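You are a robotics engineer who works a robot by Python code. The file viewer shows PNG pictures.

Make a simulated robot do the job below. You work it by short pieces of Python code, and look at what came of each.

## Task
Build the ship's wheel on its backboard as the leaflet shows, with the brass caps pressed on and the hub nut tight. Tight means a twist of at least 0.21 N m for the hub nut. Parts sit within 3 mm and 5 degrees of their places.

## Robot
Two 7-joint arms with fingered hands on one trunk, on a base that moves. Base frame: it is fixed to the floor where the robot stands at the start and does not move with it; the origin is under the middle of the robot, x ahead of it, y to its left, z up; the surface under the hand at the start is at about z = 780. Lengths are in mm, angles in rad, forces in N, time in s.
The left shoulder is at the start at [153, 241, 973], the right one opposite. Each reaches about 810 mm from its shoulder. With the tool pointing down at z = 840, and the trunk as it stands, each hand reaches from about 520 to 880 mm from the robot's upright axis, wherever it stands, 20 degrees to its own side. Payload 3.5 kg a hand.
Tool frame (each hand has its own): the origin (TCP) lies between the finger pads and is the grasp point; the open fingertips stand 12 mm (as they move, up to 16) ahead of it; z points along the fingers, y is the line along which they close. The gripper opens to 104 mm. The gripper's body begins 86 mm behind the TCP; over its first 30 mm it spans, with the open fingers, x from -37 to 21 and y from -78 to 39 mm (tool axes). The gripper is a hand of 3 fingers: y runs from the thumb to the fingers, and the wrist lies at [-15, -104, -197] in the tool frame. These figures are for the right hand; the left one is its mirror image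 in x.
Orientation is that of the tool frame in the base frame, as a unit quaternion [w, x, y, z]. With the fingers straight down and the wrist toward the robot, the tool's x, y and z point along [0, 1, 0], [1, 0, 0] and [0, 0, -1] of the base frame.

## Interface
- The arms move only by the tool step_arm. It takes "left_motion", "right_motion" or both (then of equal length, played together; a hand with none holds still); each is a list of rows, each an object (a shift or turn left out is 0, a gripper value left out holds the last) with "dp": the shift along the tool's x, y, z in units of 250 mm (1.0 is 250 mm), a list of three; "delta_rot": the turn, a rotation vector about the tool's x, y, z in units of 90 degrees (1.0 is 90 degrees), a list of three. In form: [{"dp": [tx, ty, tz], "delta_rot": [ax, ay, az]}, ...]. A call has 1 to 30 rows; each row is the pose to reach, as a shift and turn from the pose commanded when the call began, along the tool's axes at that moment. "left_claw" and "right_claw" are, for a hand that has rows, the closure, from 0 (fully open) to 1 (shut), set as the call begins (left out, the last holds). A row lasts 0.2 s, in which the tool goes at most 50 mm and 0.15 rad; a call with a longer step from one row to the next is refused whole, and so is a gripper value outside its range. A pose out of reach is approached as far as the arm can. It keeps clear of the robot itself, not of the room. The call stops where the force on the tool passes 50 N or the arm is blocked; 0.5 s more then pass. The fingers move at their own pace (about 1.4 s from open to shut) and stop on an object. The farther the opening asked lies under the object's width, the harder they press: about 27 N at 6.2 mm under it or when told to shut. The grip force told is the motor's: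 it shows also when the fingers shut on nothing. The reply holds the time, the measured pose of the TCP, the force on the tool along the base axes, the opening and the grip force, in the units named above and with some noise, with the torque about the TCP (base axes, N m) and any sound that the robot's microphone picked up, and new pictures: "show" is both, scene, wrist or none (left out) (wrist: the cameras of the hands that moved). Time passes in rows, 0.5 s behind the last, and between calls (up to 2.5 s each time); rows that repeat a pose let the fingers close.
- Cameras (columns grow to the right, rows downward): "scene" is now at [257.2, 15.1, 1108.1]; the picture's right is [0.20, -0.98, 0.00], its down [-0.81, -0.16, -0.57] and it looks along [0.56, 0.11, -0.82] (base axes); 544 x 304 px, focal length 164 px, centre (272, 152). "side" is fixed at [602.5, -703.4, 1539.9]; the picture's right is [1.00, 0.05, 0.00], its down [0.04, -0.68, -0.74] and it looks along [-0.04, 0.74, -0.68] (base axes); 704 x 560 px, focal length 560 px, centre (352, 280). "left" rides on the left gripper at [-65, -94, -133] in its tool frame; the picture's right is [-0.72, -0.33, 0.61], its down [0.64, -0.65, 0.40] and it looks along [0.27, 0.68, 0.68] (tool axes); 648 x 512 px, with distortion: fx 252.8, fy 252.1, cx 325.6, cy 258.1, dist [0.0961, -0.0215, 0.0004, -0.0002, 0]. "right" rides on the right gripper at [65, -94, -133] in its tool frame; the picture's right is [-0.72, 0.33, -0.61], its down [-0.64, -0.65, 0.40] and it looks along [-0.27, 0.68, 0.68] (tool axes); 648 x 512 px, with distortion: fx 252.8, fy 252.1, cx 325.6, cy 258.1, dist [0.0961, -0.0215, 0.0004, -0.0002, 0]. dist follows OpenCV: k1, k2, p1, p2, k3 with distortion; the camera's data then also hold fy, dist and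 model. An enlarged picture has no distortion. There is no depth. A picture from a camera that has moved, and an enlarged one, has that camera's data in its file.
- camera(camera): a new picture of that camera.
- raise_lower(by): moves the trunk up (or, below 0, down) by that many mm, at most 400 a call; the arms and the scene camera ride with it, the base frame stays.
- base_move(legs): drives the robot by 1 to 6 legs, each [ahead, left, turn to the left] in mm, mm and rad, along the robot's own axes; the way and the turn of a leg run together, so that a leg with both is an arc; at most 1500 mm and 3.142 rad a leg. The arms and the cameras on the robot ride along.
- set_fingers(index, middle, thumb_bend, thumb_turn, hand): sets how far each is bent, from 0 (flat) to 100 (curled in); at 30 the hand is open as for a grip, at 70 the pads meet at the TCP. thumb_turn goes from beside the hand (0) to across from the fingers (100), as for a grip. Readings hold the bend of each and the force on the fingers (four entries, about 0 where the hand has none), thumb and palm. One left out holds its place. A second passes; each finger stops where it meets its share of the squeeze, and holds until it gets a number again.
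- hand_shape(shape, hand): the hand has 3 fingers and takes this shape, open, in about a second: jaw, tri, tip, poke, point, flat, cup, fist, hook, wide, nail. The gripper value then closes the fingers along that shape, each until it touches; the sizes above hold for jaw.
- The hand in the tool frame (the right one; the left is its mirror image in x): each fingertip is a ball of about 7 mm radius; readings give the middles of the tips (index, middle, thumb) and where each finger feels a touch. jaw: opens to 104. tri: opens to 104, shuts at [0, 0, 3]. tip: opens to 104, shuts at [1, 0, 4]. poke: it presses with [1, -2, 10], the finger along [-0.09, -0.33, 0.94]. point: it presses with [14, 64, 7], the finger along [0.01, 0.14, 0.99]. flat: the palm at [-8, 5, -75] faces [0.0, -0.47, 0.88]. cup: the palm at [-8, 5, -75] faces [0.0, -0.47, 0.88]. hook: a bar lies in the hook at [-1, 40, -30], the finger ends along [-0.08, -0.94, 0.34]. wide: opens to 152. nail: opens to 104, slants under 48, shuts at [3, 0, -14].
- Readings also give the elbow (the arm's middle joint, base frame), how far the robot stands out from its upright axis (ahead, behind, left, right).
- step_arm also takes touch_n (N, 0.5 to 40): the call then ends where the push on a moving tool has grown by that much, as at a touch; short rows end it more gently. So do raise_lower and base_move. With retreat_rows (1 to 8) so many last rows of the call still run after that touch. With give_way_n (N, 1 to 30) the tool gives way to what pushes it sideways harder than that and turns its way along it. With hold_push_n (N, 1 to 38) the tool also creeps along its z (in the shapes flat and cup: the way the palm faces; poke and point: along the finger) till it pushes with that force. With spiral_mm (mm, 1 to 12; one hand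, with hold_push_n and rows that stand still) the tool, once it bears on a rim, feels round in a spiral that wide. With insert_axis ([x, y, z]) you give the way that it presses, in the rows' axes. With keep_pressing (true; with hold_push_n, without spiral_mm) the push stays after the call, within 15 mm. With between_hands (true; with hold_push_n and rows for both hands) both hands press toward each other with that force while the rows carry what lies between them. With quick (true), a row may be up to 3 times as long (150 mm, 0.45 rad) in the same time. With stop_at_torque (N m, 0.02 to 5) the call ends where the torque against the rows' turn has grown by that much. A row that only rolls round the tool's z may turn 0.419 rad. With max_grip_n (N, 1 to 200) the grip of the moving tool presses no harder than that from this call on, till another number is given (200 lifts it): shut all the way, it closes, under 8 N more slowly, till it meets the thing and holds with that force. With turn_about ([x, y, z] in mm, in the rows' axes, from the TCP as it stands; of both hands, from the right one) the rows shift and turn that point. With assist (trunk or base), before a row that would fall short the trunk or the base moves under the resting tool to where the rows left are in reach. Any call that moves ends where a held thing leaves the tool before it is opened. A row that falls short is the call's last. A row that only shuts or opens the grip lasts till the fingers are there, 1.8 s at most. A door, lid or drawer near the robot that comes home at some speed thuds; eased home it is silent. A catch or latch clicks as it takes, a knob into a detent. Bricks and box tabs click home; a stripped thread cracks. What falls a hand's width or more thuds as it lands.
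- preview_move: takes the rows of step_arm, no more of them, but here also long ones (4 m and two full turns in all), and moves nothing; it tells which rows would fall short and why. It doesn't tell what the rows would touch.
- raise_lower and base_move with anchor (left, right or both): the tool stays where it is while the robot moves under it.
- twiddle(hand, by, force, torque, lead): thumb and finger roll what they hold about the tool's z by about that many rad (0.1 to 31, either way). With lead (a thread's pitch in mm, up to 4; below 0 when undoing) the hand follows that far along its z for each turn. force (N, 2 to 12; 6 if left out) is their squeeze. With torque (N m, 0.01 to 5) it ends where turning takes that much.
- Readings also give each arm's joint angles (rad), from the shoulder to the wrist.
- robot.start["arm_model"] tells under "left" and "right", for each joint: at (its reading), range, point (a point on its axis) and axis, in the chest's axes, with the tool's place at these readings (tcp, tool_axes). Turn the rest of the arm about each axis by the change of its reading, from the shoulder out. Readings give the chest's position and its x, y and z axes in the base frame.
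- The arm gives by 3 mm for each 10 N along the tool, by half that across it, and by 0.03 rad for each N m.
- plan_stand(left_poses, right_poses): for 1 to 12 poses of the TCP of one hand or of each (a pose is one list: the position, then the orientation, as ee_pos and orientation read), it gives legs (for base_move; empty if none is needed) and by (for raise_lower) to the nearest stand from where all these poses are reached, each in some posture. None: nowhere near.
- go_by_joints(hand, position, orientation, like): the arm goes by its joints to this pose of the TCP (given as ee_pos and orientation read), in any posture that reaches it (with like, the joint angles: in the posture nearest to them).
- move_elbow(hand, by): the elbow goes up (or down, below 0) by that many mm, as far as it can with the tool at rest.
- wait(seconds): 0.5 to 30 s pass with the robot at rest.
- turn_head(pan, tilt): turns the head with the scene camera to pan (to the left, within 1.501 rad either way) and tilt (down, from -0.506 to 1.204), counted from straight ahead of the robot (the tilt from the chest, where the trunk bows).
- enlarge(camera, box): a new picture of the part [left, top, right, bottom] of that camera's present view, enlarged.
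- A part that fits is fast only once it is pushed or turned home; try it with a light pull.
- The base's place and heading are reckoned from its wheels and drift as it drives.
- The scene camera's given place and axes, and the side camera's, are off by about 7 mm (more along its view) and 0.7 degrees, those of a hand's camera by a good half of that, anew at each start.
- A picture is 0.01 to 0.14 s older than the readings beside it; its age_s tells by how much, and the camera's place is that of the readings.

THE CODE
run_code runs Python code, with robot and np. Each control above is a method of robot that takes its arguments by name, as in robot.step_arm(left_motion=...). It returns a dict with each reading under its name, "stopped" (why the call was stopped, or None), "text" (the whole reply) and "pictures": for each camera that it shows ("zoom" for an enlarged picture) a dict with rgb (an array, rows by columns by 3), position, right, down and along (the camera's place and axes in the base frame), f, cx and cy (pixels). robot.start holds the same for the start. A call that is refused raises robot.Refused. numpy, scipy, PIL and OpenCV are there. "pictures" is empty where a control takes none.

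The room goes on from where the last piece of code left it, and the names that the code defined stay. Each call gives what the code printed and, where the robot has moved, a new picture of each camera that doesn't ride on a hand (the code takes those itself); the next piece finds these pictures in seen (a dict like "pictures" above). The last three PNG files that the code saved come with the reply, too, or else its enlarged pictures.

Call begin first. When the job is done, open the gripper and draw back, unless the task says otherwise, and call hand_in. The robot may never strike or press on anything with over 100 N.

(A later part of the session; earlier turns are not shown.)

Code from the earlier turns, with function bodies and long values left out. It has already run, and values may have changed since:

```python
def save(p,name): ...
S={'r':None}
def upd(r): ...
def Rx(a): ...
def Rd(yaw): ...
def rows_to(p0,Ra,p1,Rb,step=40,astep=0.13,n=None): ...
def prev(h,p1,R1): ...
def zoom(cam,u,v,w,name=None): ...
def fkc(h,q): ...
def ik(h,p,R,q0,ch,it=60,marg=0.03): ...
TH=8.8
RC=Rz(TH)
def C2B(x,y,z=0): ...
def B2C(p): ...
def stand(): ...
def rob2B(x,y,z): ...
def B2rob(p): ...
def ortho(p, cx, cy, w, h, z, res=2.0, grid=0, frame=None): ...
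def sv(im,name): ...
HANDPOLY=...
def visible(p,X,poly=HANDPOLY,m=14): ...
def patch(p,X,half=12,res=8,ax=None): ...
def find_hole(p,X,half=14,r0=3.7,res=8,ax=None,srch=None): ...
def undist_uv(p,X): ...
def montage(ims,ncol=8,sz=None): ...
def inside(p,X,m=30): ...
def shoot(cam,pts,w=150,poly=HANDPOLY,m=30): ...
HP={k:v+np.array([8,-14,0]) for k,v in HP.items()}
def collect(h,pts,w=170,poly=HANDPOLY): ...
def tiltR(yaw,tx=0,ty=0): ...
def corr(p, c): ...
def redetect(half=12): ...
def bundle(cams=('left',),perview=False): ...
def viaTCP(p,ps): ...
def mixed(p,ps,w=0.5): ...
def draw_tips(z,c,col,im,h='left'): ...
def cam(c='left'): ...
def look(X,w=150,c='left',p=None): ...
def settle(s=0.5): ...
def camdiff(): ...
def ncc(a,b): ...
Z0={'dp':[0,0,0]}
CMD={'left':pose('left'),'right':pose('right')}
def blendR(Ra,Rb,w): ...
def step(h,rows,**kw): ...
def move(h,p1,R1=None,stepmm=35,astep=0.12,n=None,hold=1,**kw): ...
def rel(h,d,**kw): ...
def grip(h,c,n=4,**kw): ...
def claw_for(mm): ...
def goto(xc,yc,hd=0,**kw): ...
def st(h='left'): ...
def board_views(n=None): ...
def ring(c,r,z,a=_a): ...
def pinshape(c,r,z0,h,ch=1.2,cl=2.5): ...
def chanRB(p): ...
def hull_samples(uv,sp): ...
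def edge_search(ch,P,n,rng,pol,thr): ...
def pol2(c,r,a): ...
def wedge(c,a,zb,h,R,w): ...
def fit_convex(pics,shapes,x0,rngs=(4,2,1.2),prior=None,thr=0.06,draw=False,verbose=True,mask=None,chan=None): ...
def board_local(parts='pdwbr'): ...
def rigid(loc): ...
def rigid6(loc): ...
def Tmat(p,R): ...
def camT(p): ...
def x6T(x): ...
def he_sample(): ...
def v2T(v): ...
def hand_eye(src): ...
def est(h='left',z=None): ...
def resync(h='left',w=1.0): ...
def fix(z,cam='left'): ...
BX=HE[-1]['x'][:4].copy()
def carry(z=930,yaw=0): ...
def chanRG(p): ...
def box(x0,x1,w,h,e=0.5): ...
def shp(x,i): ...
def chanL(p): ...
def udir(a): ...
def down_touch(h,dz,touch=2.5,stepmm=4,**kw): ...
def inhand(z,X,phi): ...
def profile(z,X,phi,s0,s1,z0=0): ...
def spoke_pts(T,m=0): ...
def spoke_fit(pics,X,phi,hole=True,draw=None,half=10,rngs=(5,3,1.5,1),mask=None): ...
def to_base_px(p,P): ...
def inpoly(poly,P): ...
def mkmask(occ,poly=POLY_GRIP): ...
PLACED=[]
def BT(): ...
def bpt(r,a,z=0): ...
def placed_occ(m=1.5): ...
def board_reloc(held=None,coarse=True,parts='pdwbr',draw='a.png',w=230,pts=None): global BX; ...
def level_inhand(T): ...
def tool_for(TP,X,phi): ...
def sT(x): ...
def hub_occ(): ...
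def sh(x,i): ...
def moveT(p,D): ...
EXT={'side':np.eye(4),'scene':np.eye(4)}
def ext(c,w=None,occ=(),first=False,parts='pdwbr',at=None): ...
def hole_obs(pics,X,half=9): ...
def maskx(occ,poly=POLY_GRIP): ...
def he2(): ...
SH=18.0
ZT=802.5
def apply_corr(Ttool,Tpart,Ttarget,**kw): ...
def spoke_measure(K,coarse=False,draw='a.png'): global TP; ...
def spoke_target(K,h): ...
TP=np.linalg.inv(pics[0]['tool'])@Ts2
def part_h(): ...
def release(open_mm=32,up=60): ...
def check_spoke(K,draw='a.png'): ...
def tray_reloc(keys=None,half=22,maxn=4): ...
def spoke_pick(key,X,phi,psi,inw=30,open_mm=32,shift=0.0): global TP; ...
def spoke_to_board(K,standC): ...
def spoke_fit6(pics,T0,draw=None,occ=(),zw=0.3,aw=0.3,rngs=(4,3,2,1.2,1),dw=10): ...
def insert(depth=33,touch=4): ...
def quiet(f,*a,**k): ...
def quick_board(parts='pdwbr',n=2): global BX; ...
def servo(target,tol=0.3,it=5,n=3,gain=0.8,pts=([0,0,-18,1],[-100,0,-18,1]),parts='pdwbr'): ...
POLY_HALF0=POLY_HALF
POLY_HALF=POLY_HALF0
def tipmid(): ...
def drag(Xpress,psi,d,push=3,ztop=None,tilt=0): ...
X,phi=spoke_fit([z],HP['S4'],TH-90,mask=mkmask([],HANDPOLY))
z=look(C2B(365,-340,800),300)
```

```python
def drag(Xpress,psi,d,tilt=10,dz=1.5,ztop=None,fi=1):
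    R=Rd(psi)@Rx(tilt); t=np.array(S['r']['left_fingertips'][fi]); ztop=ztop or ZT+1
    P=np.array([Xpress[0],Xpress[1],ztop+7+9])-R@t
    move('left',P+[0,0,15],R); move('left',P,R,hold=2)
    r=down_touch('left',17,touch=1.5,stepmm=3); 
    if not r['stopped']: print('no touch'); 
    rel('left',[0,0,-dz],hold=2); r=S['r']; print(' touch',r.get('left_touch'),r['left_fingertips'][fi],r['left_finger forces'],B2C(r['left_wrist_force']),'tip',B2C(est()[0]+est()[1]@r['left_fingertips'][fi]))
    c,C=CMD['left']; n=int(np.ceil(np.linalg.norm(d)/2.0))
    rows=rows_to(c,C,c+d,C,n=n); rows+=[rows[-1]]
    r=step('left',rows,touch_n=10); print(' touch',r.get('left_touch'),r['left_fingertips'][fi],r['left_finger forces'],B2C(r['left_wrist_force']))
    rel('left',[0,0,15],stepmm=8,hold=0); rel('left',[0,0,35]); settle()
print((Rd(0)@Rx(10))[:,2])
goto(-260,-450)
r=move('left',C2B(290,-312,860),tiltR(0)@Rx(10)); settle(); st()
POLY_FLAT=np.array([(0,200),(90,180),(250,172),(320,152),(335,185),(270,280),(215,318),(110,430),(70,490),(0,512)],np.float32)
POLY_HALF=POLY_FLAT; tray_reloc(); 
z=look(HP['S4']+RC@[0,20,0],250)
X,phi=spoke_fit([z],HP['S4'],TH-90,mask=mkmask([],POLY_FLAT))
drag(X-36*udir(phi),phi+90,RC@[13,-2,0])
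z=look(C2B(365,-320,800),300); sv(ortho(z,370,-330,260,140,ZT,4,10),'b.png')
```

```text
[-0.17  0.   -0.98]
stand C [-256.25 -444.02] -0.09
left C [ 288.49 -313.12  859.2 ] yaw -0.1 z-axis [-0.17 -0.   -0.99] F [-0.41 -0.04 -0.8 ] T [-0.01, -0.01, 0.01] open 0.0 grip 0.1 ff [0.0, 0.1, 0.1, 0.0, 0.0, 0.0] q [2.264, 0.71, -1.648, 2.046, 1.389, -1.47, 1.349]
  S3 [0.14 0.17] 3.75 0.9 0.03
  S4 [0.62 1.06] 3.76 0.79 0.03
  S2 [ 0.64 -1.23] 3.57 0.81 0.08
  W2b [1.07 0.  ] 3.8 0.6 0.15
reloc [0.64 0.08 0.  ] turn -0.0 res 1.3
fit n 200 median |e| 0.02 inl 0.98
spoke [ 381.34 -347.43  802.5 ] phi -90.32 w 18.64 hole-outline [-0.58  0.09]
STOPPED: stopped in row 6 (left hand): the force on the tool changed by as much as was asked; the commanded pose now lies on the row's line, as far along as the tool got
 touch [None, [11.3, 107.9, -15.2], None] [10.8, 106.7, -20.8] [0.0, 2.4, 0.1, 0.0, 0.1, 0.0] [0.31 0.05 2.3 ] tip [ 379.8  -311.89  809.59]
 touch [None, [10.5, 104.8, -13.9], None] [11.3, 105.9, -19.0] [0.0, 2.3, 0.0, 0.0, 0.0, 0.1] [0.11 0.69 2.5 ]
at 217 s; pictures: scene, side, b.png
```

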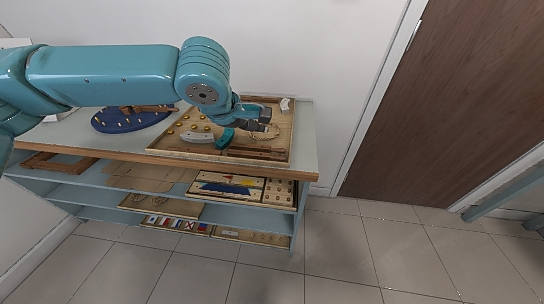

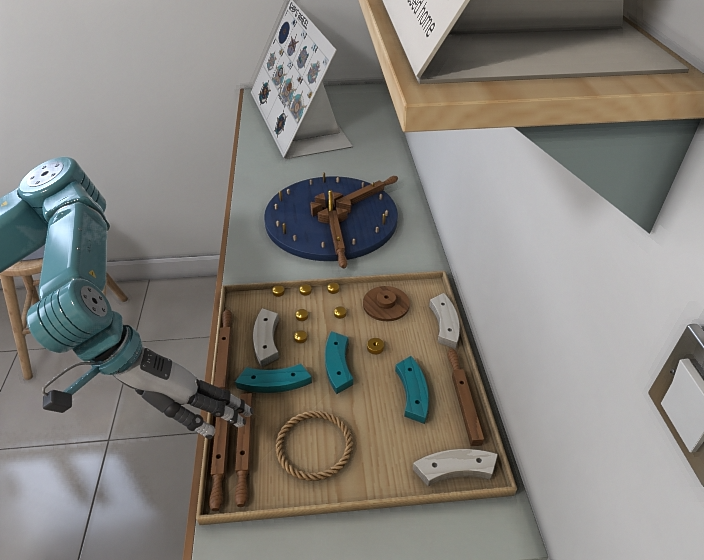

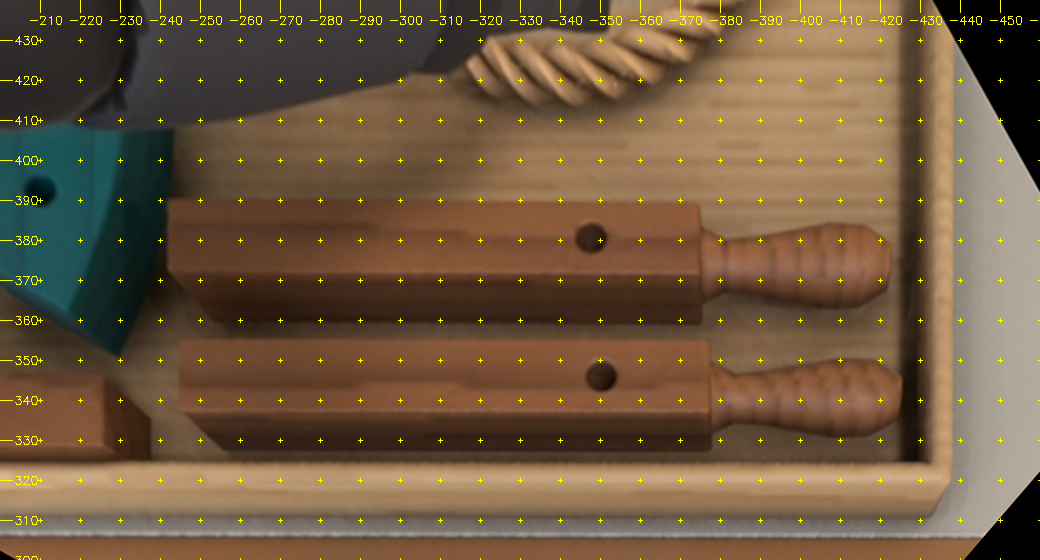

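```python
def push(Xstart,psi,d,tilt=20,zmin=800.0,fi=1,up=0.7,ztop=804):
    R=Rd(psi)@Rx(tilt); t=np.array(S['r']['left_fingertips'][fi])
    P=np.array([Xstart[0],Xstart[1],ztop+7+6])-R@t
    move('left',P+[0,0,15],R); move('left',P,R,hold=2)
    r=down_touch('left',ztop+13-zmin,touch=1.5,stepmm=2.5); tip=lambda:B2C(est()[0]+est()[1]@S['r']['left_fingertips'][fi])
    print(' down: tip',tip(),r.get('left_touch'),r['left_finger forces'])
    if r['stopped']: rel('left',[0,0,up],hold=1)
    c,C=CMD['left']; n=int(np.ceil(np.linalg.norm(d)/2.5))
    rows=rows_to(c,C,c+d,C,n=n); rows+=[rows[-1]]
    r=step('left',rows,touch_n=5); print(' pushed: tip',tip(),r.get('left_touch'),r['left_finger forces'],B2C(r['left_wrist_force']))
    move('left',CMD['left'][0]-2*np.array(d)/np.linalg.norm(d),hold=0)
    rel('left',[0,0,15],stepmm=8,hold=0); rel('left',[0,0,35]); settle()
push(X-28*udir(phi)-udir(phi+90)*16.5,phi+90,RC@[15,-1,0],zmin=803)
z=look(C2B(365,-320,800),300); sv(ortho(z,370,-330,260,140,ZT,4,10),'b.png')
```

```text
STOPPED: stopped in row 5 (left hand): the force on the tool changed by as much as was asked; the commanded pose now lies on the row's line, as far along as the tool got
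 down: tip [ 367.21 -319.41  808.92] None [0.0, 0.1, 0.0, 0.1, 0.0, 0.1]
 pushed: tip [ 380.71 -319.79  809.32] [None, [11.4, 107.3, -13.8], None] [0.0, 1.6, 0.0, 0.0, 0.0, 0.0] [-0.84 -0.17  2.1 ]
at 225 s; pictures: scene, side, b.png
```

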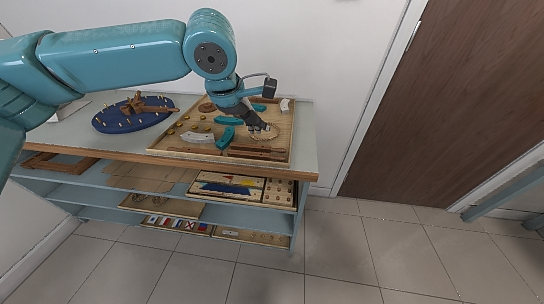

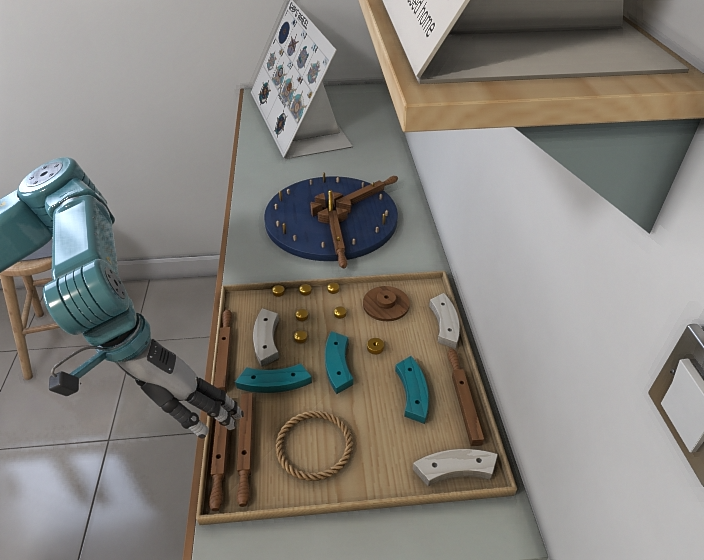

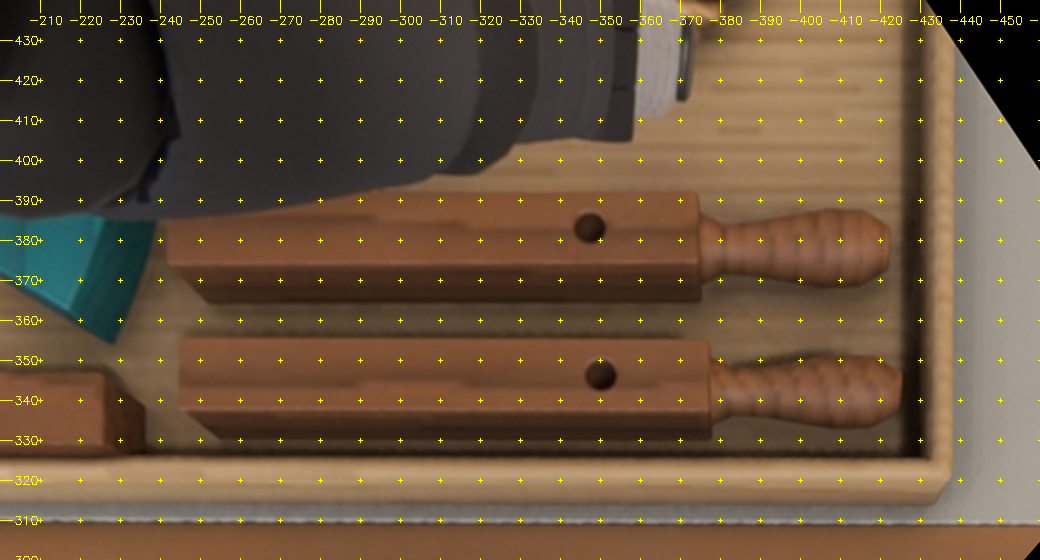

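```python
z=look(HP['S4']+RC@[0,20,0],250)
X,phi=spoke_fit([z],HP['S4']+RC@[2,0,0],TH-90,mask=mkmask([],POLY_FLAT)); HP['S4']=X
push(X-28*udir(phi)-udir(phi+90)*19.5,phi+90,RC@[16,-1,0],zmin=801,tilt=30)
z=look(C2B(365,-320,800),300); sv(ortho(z,370,-330,260,140,ZT,4,10),'b.png')
```

```text
fit n 102 median |e| 0.10 inl 1.00
spoke [ 383.55 -347.54  802.5 ] phi -89.89 w 18.23 hole-outline [-0.55  0.08]
 down: tip [ 364.05 -321.08  802.15] None [0.0, 0.1, 0.0, 0.1, 0.0, 0.0]
 pushed: tip [ 379.7  -321.29  800.72] None [0.0, 0.2, 0.0, 0.0, 0.1, 0.0] [-0.4   0.06 -0.2 ]
at 233 s; pictures: scene, side, b.png
```

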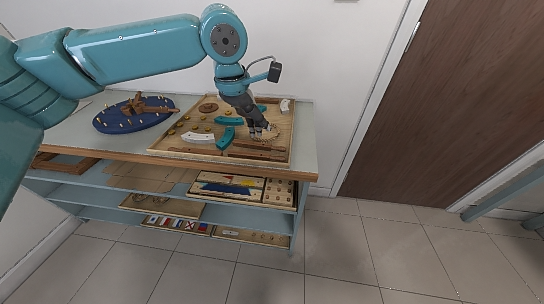

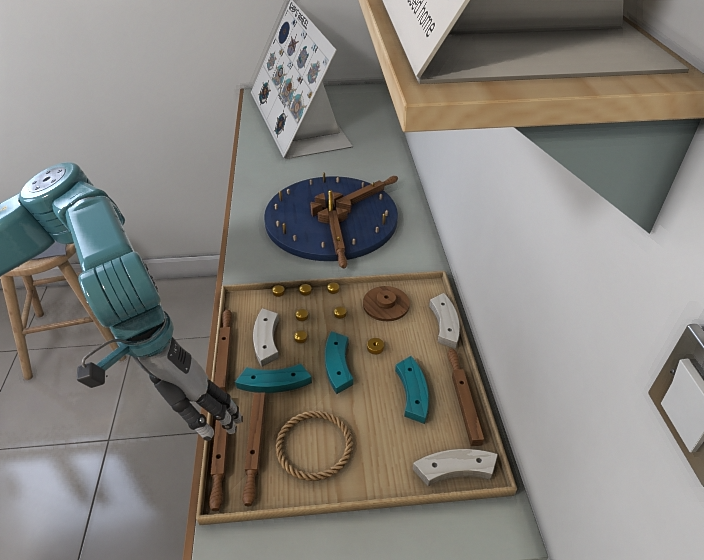

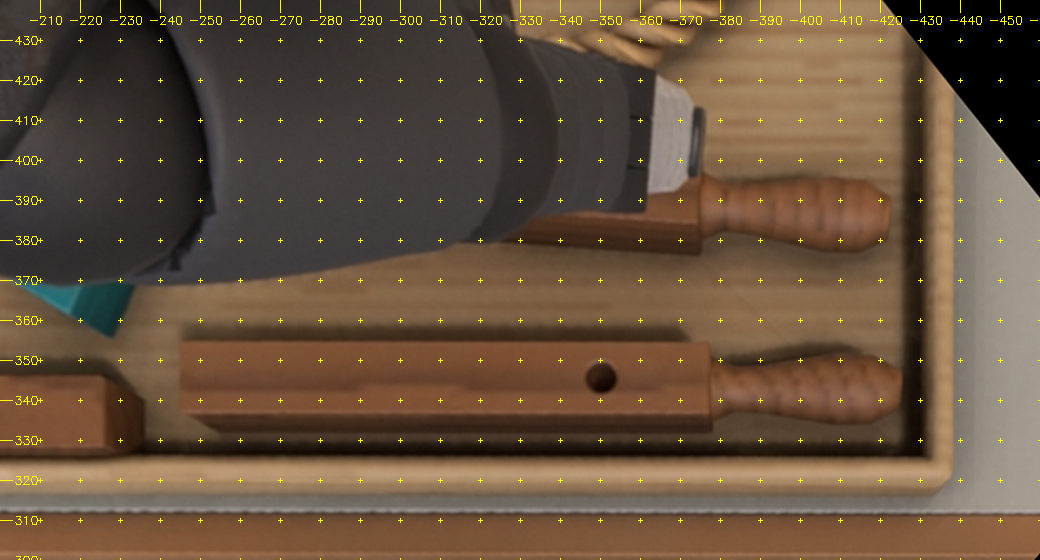

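```python
r=move('left',C2B(300,-180,900),tiltR(0)@Rx(0)); settle(); st()
HP['S4']=HP['S4']+RC@[11,0,0]
tray_reloc(keys=['S2','W3a','W3b','T3a','T3b','S3'])
z=look(C2B(380,-150,800),330); sv(ortho(z,400,-150,280,200,ZT,4,10),'a.png')
pS=moveT(zoom('side',300,370,220),EXT['side']); sv(ortho(pS,420,-200,480,240,ZT,2.5,20),'b.png')
```

```text
left C [ 301.08 -180.18  901.5 ] yaw -0.0 z-axis [-0.01 -0.   -1.  ] F [-0.11 -0.08 -1.  ] T [-0.04, 0.01, -0.02] open 95.8 grip 0.0 ff [0.0, 0.0, 0.0, 0.0, 0.0, 0.0] q [2.309, 1.134, -1.6, 2.129, 1.333, -1.407, 1.018]
  S2 [-0.42 -2.6 ] 3.7 0.84 0.05
  S3 [-0.79 -0.79] 3.75 1.14 0.05
  T3b [-0.76 -1.65] 3.88 0.73 0.07
  W3b [-1.02 -1.99] 3.81 0.65 0.06
reloc [-0.77 -1.8   0.  ] turn -0.05 res 0.99
at 235 s; pictures: scene, side, a.png, b.png
```

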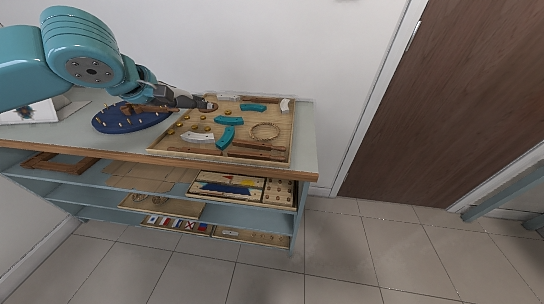

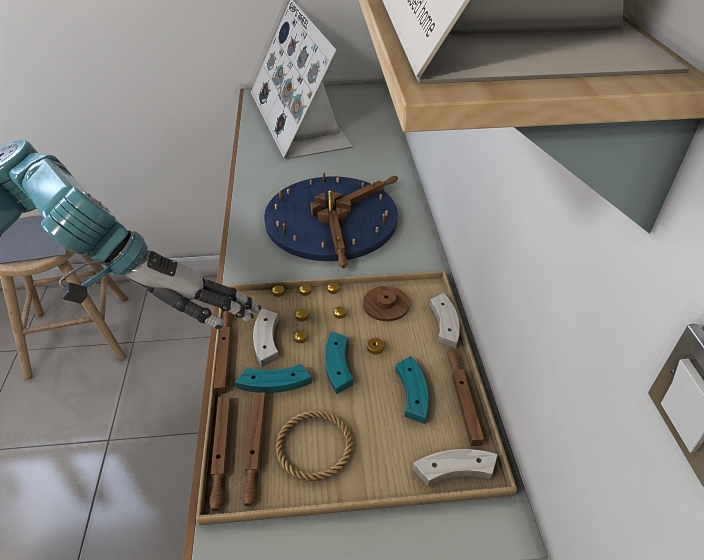

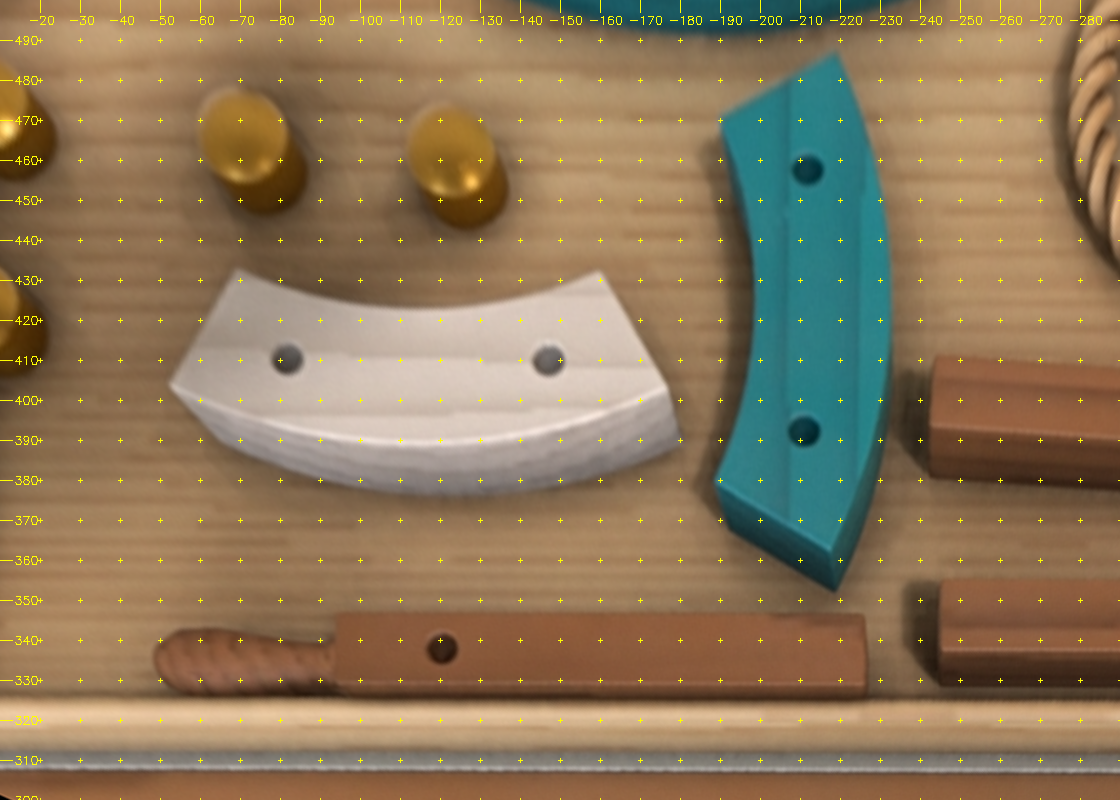

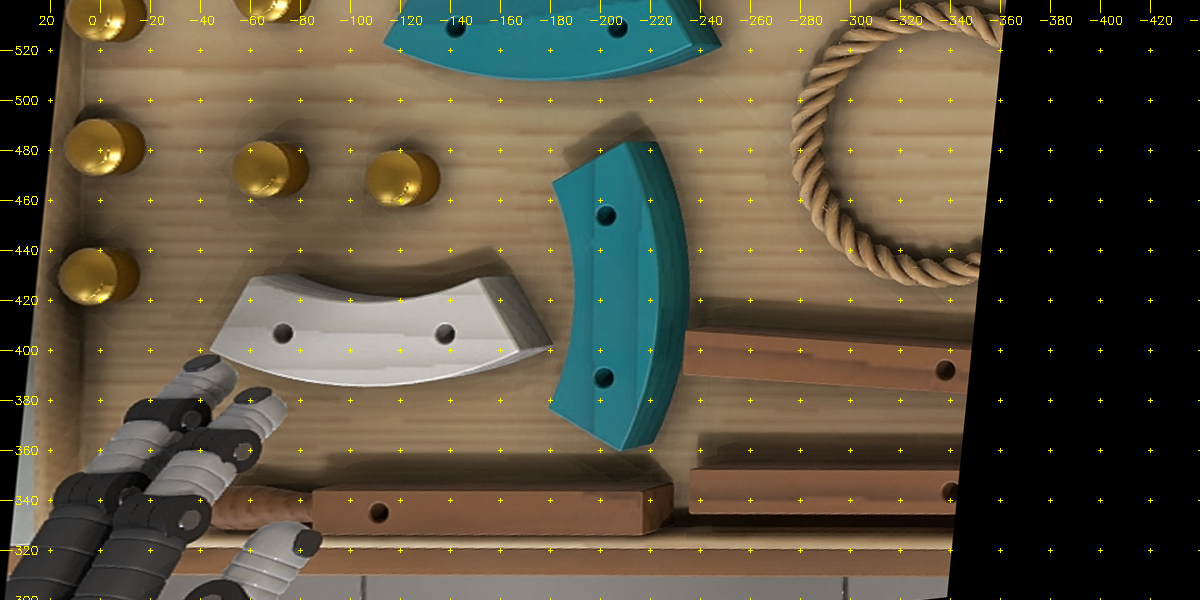

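```python
z=look(HP['S2']+RC@[0,-20,0],250)
X,phi=spoke_fit([z],HP['S2'],TH+90,mask=mkmask([],POLY_FLAT)); HP['S2']=X
Wm=(HP['W3a']+HP['W3b'])/2
push(Wm+RC@[-33,0,0],TH,RC@[20,0,0],zmin=798,tilt=30)
for k in('W3a','W3b'): HP[k]=HP[k]+RC@[14,0,0]
push(X-24*udir(phi)+udir(phi+90)*18,phi-90,RC@[12,0,0],zmin=801,tilt=30,up=0.4)
r=move('left',C2B(300,-180,900),tiltR(0)); settle()
z=look(C2B(380,-150,800),330); sv(ortho(z,400,-150,280,200,ZT,4,10),'a.png')
```

```text
fit n 198 median |e| 0.04 inl 0.96
spoke [ 339.61 -120.53  802.5 ] phi 89.85 w 15.48 hole-outline [-1.87 -0.12]
 down: tip [ 377.84 -114.11  798.23] None [0.0, 0.1, 0.0, 0.0, 0.0, 0.0]
 pushed: tip [ 398.07 -113.57  798.06] None [0.0, 0.1, 0.0, 0.1, 0.0, 0.0] [ 0.39  0.55 -0.5 ]
STOPPED: stopped in row 6 (left hand): the force on the tool changed by as much as was asked; the commanded pose now lies on the row's line, as far along as the tool got
 down: tip [ 321.14 -146.37  808.9 ] [None, [9.6, 113.9, -18.3], None] [0.0, 0.4, 0.0, 0.0, 0.0, 0.1]
 pushed: tip [ 332.26 -146.07  808.65] [None, [9.5, 113.5, -17.5], None] [0.0, 1.7, 0.0, 0.0, 0.1, 0.1] [-0.78 -1.09  2.3 ]
at 255 s; pictures: scene, side, a.png
```

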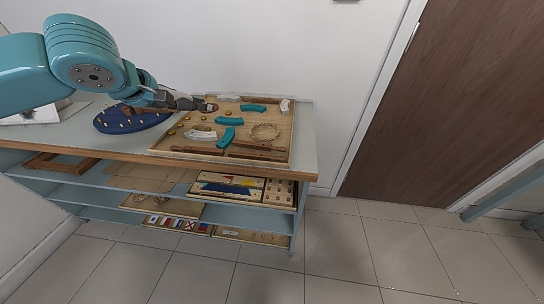

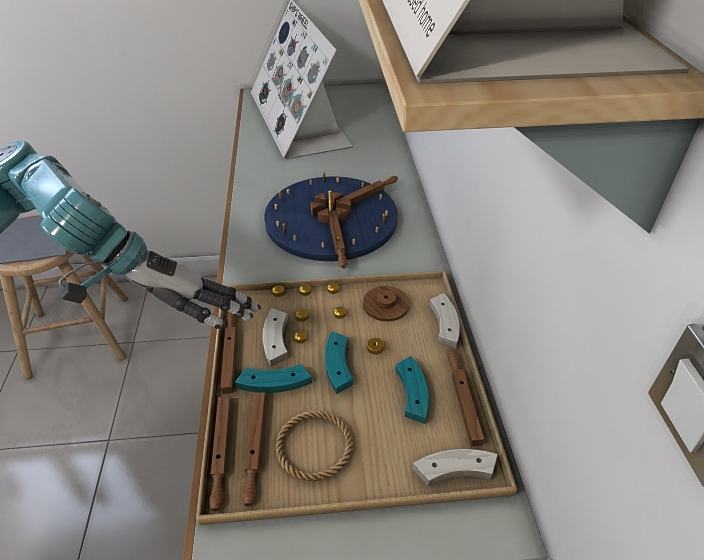

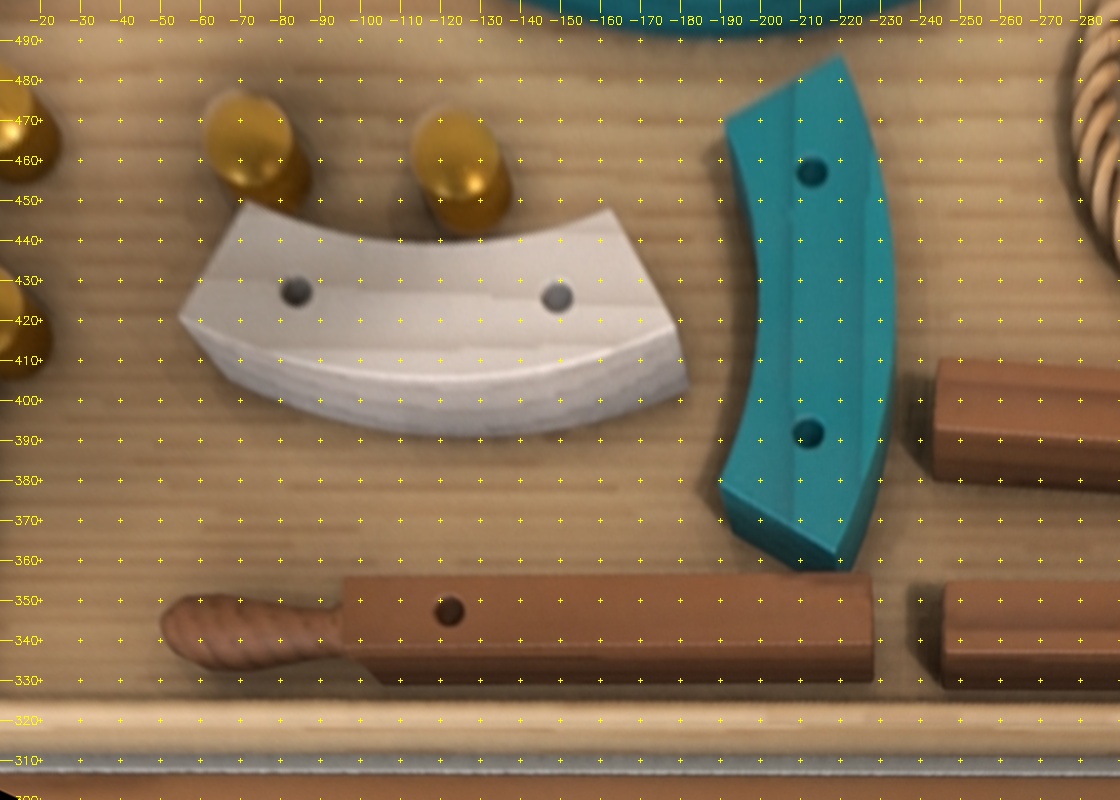

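```python
X=C2B(347,-122.5,ZT); phi=TH+90
push(X-16*udir(phi)+udir(phi+90)*17,phi-90,RC@[14,2,0],zmin=801,tilt=30,up=0.4)
r=move('left',C2B(300,-180,900),tiltR(0)); settle()
z=look(C2B(380,-150,800),330); sv(ortho(z,400,-150,280,200,ZT,4,10),'a.png')
```

```text
down: tip [ 332.73 -136.5   801.96] [None, [10.6, 103.4, -16.6], None] [0.1, 1.1, 0.1, 0.0, 0.0, 0.0]
 pushed: tip [ 344.04 -134.93  800.68] None [0.0, 0.2, 0.0, 0.0, 0.0, 0.0] [-0.68  0.21 -0.1 ]
at 265 s; pictures: scene, side, a.png
```

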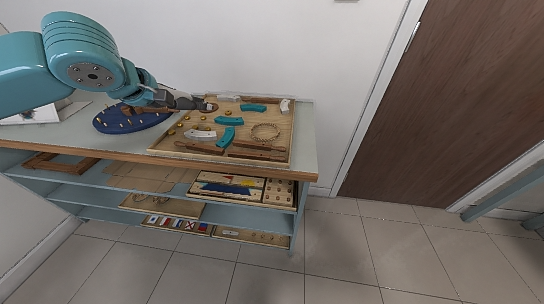

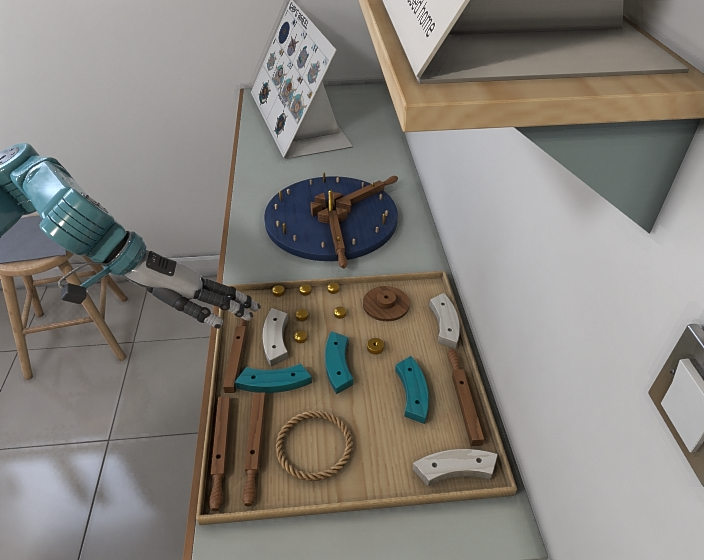

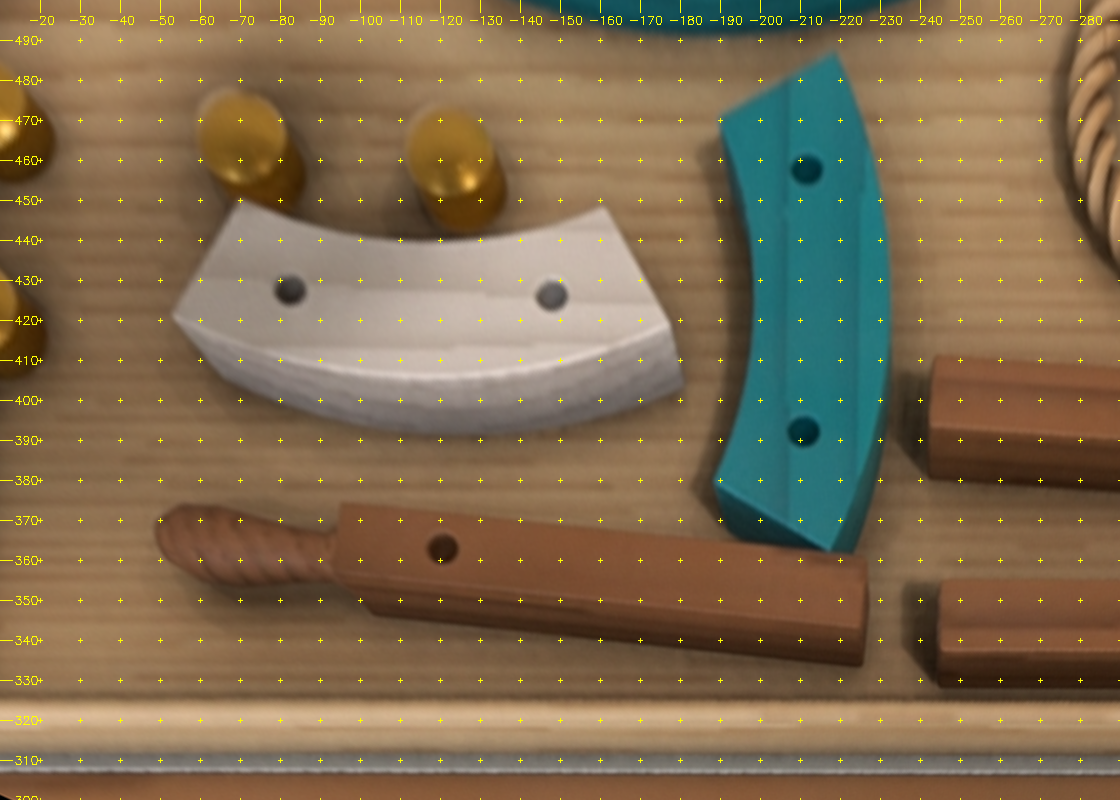

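```python
POLY_HALF=POLY_HALF0
HP['S2']=C2B(363,-120.5,ZT); HP['W3a']=C2B(427.5,-82.5,ZT); HP['W3b']=C2B(426,-148,ZT)
upd(robot.hand_shape(shape='jaw',hand='left')); grip('left',claw_for(27),n=6); print(S['r']['left_opening'])
def approach_spoke(key,phiC,psiC,standC=None,inw=24):
    if standC: carry(910); goto(*standC)
    X=HP[key]; move('left',X-inw*udir(TH+phiC)+[0,0,70],tiltR(psiC)); settle(); st()
    tray_reloc()
    z=look(HP[key]-20*udir(TH+phiC),270)
    X,phi=spoke_fit([z],HP[key],TH+phiC,draw='a.png',mask=mkmask([],POLY_HALF))
    return X,phi
X,phi=approach_spoke('S2',84,-6,(-190,-330))
```

```text
27.9
stand C [-190.45 -332.78] -0.09
left C [ 361.17 -143.04  872.3 ] yaw -6.0 z-axis [ 0.  0. -1.] F [0.56 0.32 0.6 ] T [0.04, 0.02, 0.0] open 27.9 grip 0.0 ff [0.0, 0.0, 0.1, 0.0, 0.1, 0.0] q [2.169, 0.96, -1.539, 2.201, 1.222, -1.41, 1.171]
  T3b [0.43 0.79] 3.85 0.89 0.03
  T3a [0.41 0.9 ] 3.82 0.83 0.04
  S4 [1.87 1.39] 3.76 0.94 0.04
  T2b [0.82 0.98] 3.89 0.7 0.1
reloc [0.85 0.95 0.  ] turn 0.24 res 0.73
fit n 177 median |e| 0.09 inl 0.99
spoke [ 363.76 -120.48  802.5 ] phi 83.93 w 18.35 hole-outline [-0.34  0.23]
at 275 s; pictures: scene, side, a.png
```

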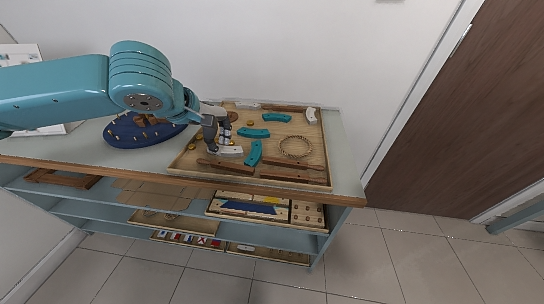

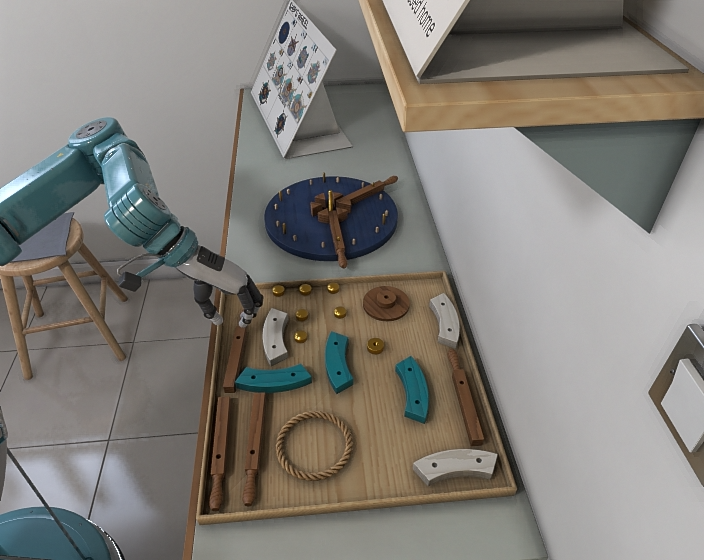

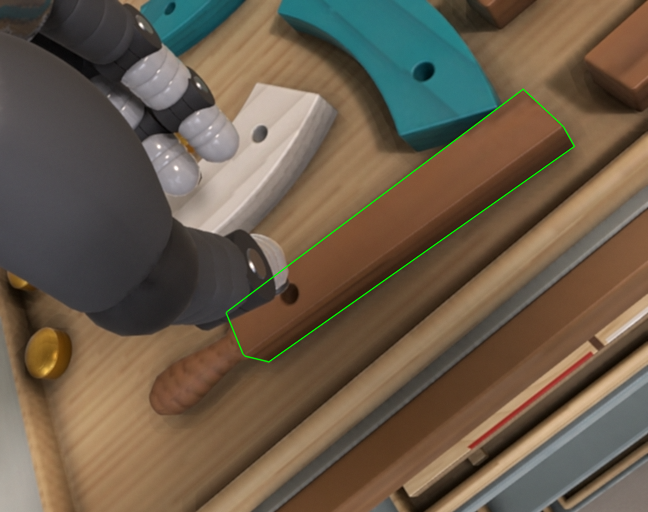

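```python
held=lambda T:spoke_pts(T@TP,2)
ok=spoke_pick('S2',X,phi,phi-90,inw=24,open_mm=27,shift=-0.5)
if ok:
    K=60; upd(robot.turn_head(pan=0.35,tilt=0.7))
    Tt,Ts=spoke_to_board(K,(-20,100))
```

```text
left C [ 361.09 -143.53  800.1 ] yaw -6.0 z-axis [ 0.  0. -1.] F [-0.42  1.18 -0.2 ] T [0.02, -0.01, -0.01] open 27.9 grip 0.0 ff [0.0, 0.0, 0.1, 0.0, 0.0, 0.0] q [2.002, 0.972, -1.634, 2.239, 0.993, -1.309, 1.251]
left C [ 361.31 -143.46  800.6 ] yaw -6.0 z-axis [ 0.  0. -1.] F [-0.96 -0.96 -0.2 ] T [-0.05, 0.02, 0.01] open 14.7 grip 15.6 ff [9.6, 4.6, 0.1, 0.1, 14.1, 0.1] q [2.002, 0.972, -1.634, 2.238, 0.995, -1.309, 1.251]
[[-5.9, 11.7, 3.4], [10.7, 13.4, 2.9], [-0.1, -15.4, 2.0]] [[-6.4, 7.7, 3.6], [11.0, 7.8, 3.8], [0.2, -10.0, 2.5]]
TP [22.57 -1.5  -5.  ] 1.0
left C [ 361.81 -143.44  884.  ] yaw -6.0 z-axis [-0.  0. -1.] F [ 0.31  1.37 -0.6 ] T [-0.03, 0.03, -0.03] open 14.7 grip 15.7 ff [9.6, 4.6, 0.0, 0.1, 14.3, 0.0] q [2.19, 0.951, -1.529, 2.183, 1.251, -1.422, 1.157]
stand C [-15.99 100.02] -0.09
left C [541.53 354.02 891.  ] yaw 3.2 z-axis [ 0. -0. -1.] F [-0.4   0.06  0.4 ] T [-0.01, 0.0, 0.01] open 14.7 grip 16.3 ff [9.5, 4.7, 0.1, 0.0, 14.2, 0.1] q [2.229, 1.093, -1.548, 2.164, 1.258, -1.452, 1.147]
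elbow C [ 285.97  596.17 1037.7 ]
 coarse shift [ 5.61 -3.3  -0.68] -0.05
fit n 906 median |e| 0.11 inl 0.96
 board [553.24 247.25 799.05] a 33.4 change [-0.02  0.07  0.35] 0.01
fit n 850 median |e| 0.11 inl 0.99
 board [553.31 247.5  798.3 ] a 33.38 change [ 0.07  0.25 -0.75] -0.02
fit n 921 median |e| 0.13 inl 0.88
  side corr [ 5.62 -2.9  -1.08] -0.08 [-0.02  0.01]
fit n 694 median |e| 0.01 inl 0.96
  scene corr [-0.08 -0.99 -1.2 ] -0.03 [-0.01 -0.  ]
fit n 475 median |e| 0.07 inl 0.94
 spoke [548.06 373.95 851.79] phi 91.33 pitch,roll [ 0.8  -0.02] dims [-104.1    27.1    18.32   18.53] hole res [array([0.03, 0.08])] shift [ 1.32 -1.07 -0.05] -1.92
 hole bottom (radial,lateral,height) [ 1.29 -2.22 35.49] inner end [-102.63    1.51   36.94] TP [21.43 -0.24 -4.95]
at 290 s; pictures: scene, side, a.png
```

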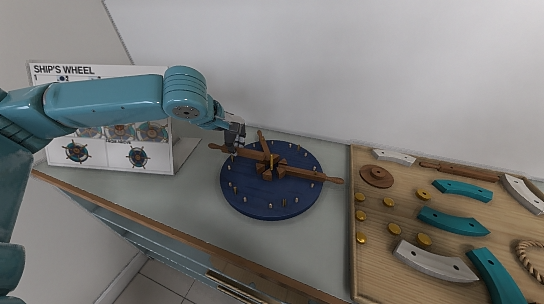

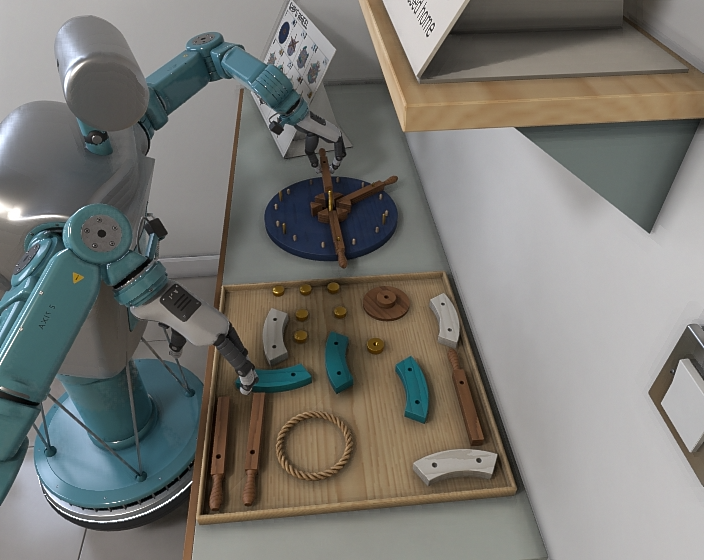

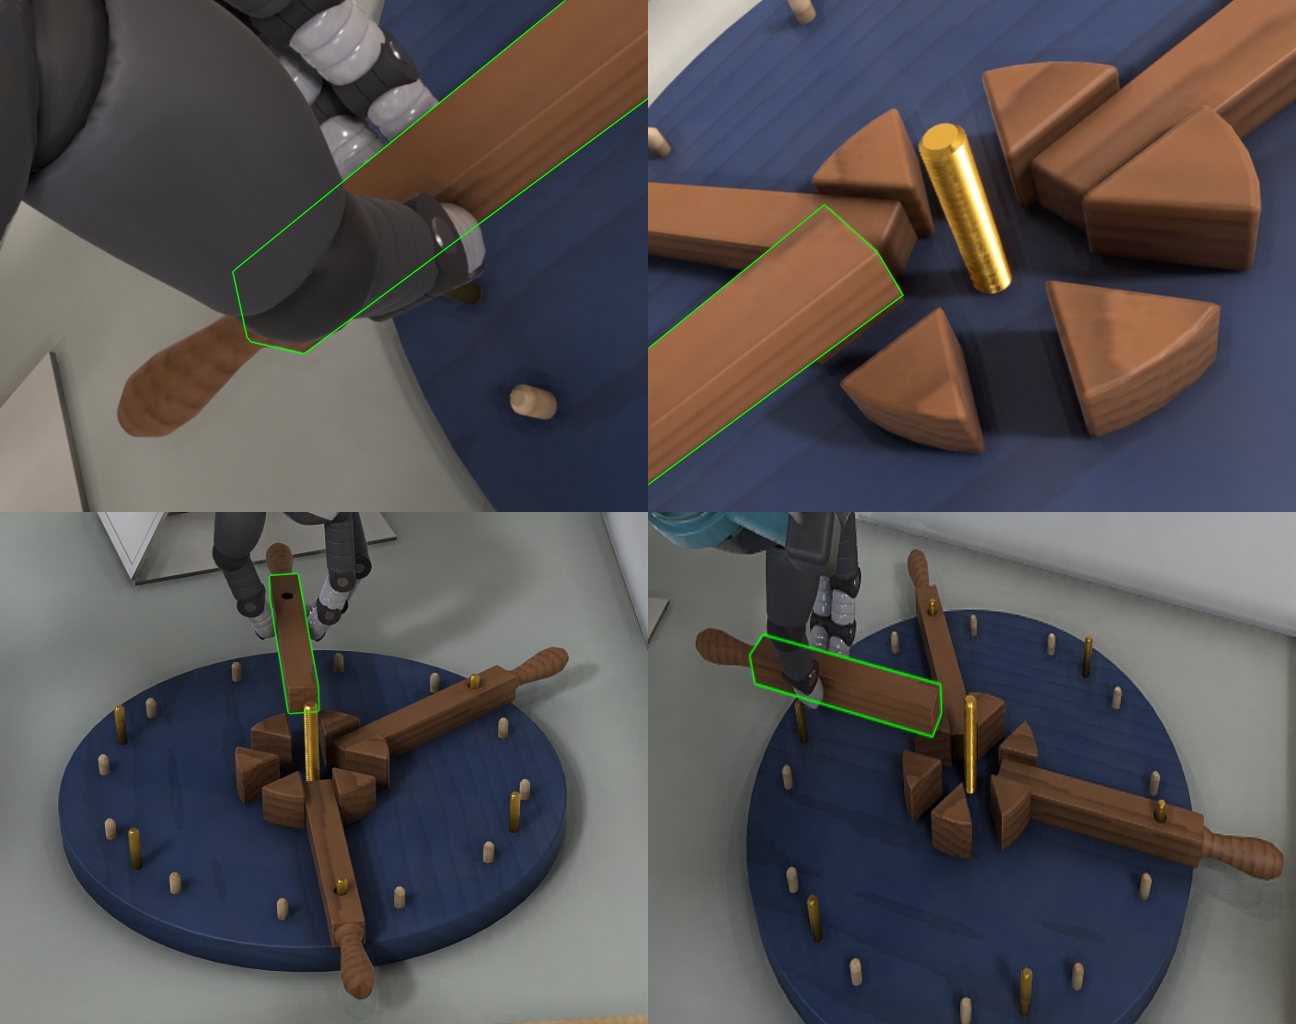

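```python
def spoke_insert(K):
    servo(lambda:spoke_target(K,28.5),tol=0.6,it=2)
    quiet(spoke_measure,K,draw=None)
    servo(lambda:spoke_target(K,27),tol=0.45,it=5)
    for i in range(3):
        r=rel('left',[0,0,-1.7],hold=1); settle()
    Tt,Ts=spoke_measure(K)
    L=np.linalg.inv(spoke_target(K,0))@Ts; pitch=np.degrees(np.arcsin(L[2,0]))
    if abs(pitch)>1.5 or (L@[0,0,-SH,1])[2]+SH>23.5: print('NOT ENTERED',pitch); return False
    h=insert(25)
    if h<1.5:
        release(30); PLACED.append(('spoke',K)); settle(); save(look(bpt(80,BX[2]+K,10),300),'a.png'); return True
    spoke_measure(K); return False
print(spoke_insert(K))
```

```text
err [ 1.32 -2.25  6.93  1.4   1.32  8.32]
  err [-0.03 -0.17  1.58 -0.03  0.23  2.26]
  err [ 0.26 -0.12  0.55  0.26  0.29  0.44]
  err [ 0.05  0.2   2.32  0.06 -0.99  1.69]
  err [-0.36 -0.03  0.09 -0.36 -0.69 -0.13]
  err [-0.4  -0.01  0.09 -0.4  -0.66 -0.13]
  err [-0.31 -0.19  0.91 -0.31  0.01  0.76]
fit n 784 median |e| 0.11 inl 0.97
 board [553.   247.94 798.77] a 33.34 change [-0.02  0.02  0.39] -0.1
fit n 859 median |e| 0.13 inl 0.90
  side corr [ 0.03 -0.21 -0.13] -0.0 [ 0.02 -0.  ]
fit n 664 median |e| 0.01 inl 0.97
  scene corr [-0.   -0.01 -0.17] -0.0 [ 0. -0.]
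fit n 452 median |e| 0.07 inl 0.95
 spoke [546.04 372.71 839.77] phi 93.59 pitch,roll [-0.59  0.12] dims [-104.11   27.1    18.45   18.55] hole res [array([0.32, 0.11])] shift [0.47 0.1  0.06] 0.4
 hole bottom (radial,lateral,height) [ 0.15 -0.28 23.  ] inner end [-103.84   -0.74   21.94] TP [21.21 -0.14 -5.27]
STOPPED: stopped in row 13 (left hand): the force on the tool changed by as much as was asked; the commanded pose now lies on the row's line, as far along as the tool got
left C [548.35 350.33 810.7 ] yaw 4.4 z-axis [-0.    0.01 -1.  ] F [-0.9   0.04  1.2 ] T [-0.05, -0.02, -0.01] open 14.5 grip 15.7 ff [9.7, 5.2, 0.0, 0.0, 14.6, 0.0] q [2.101, 1.082, -1.672, 2.206, 1.044, -1.353, 1.267]
bottom above board -0.26933433946021523
True
at 307 s; pictures: scene, side, a.png
```

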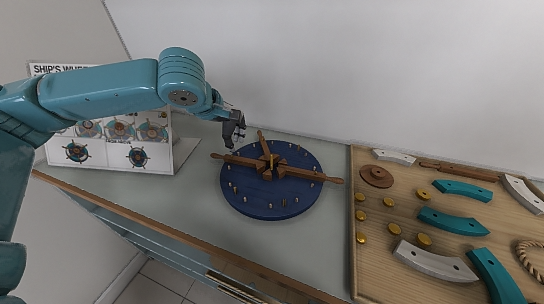

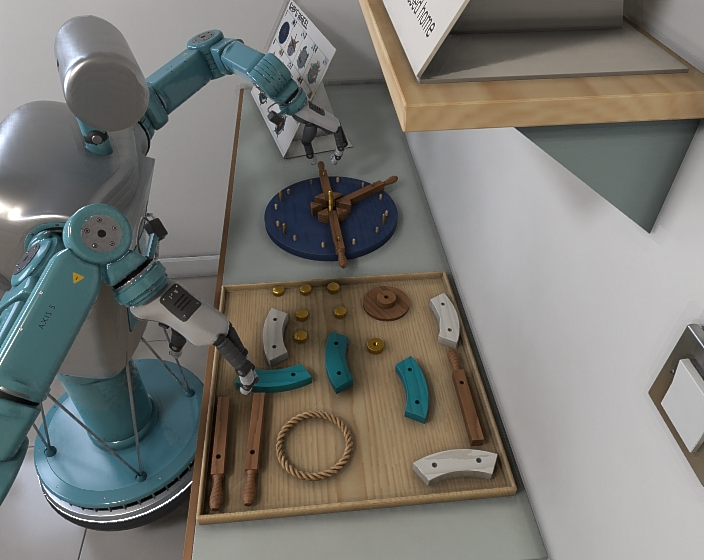

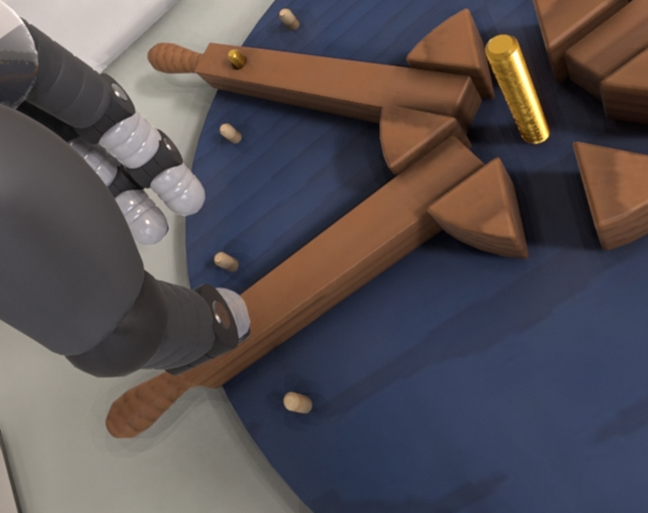

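```python
X,phi=approach_spoke('S4',-94,-4,(-170,-470),inw=27)
```

```text
stand C [-174.22 -465.22] 0.31
left C [ 396.37 -323.55  871.3 ] yaw -4.2 z-axis [ 0. -0. -1.] F [-0.4  -0.65  0.6 ] T [0.05, 0.03, -0.06] open 30.3 grip 0.1 ff [0.1, 0.1, 0.1, 0.1, 0.1, 0.0] q [2.18, 0.766, -1.56, 2.096, 1.194, -1.44, 1.285]
  S3 [-1.63  5.63] 3.77 0.93 0.04
  S4 [-0.45  5.36] 3.77 0.71 0.04
  T3b [-1.41  4.08] 3.81 0.72 0.03
  W3b [-1.58  3.26] 3.62 0.66 0.16
reloc [-1.31  4.68  0.  ] turn -0.0 res 1.45
fit n 156 median |e| 0.09 inl 0.99
spoke [ 394.87 -343.23  802.5 ] phi -93.92 w 18.14 hole-outline [-0.42 -0.02]
at 314 s; pictures: scene, side, a.png
```

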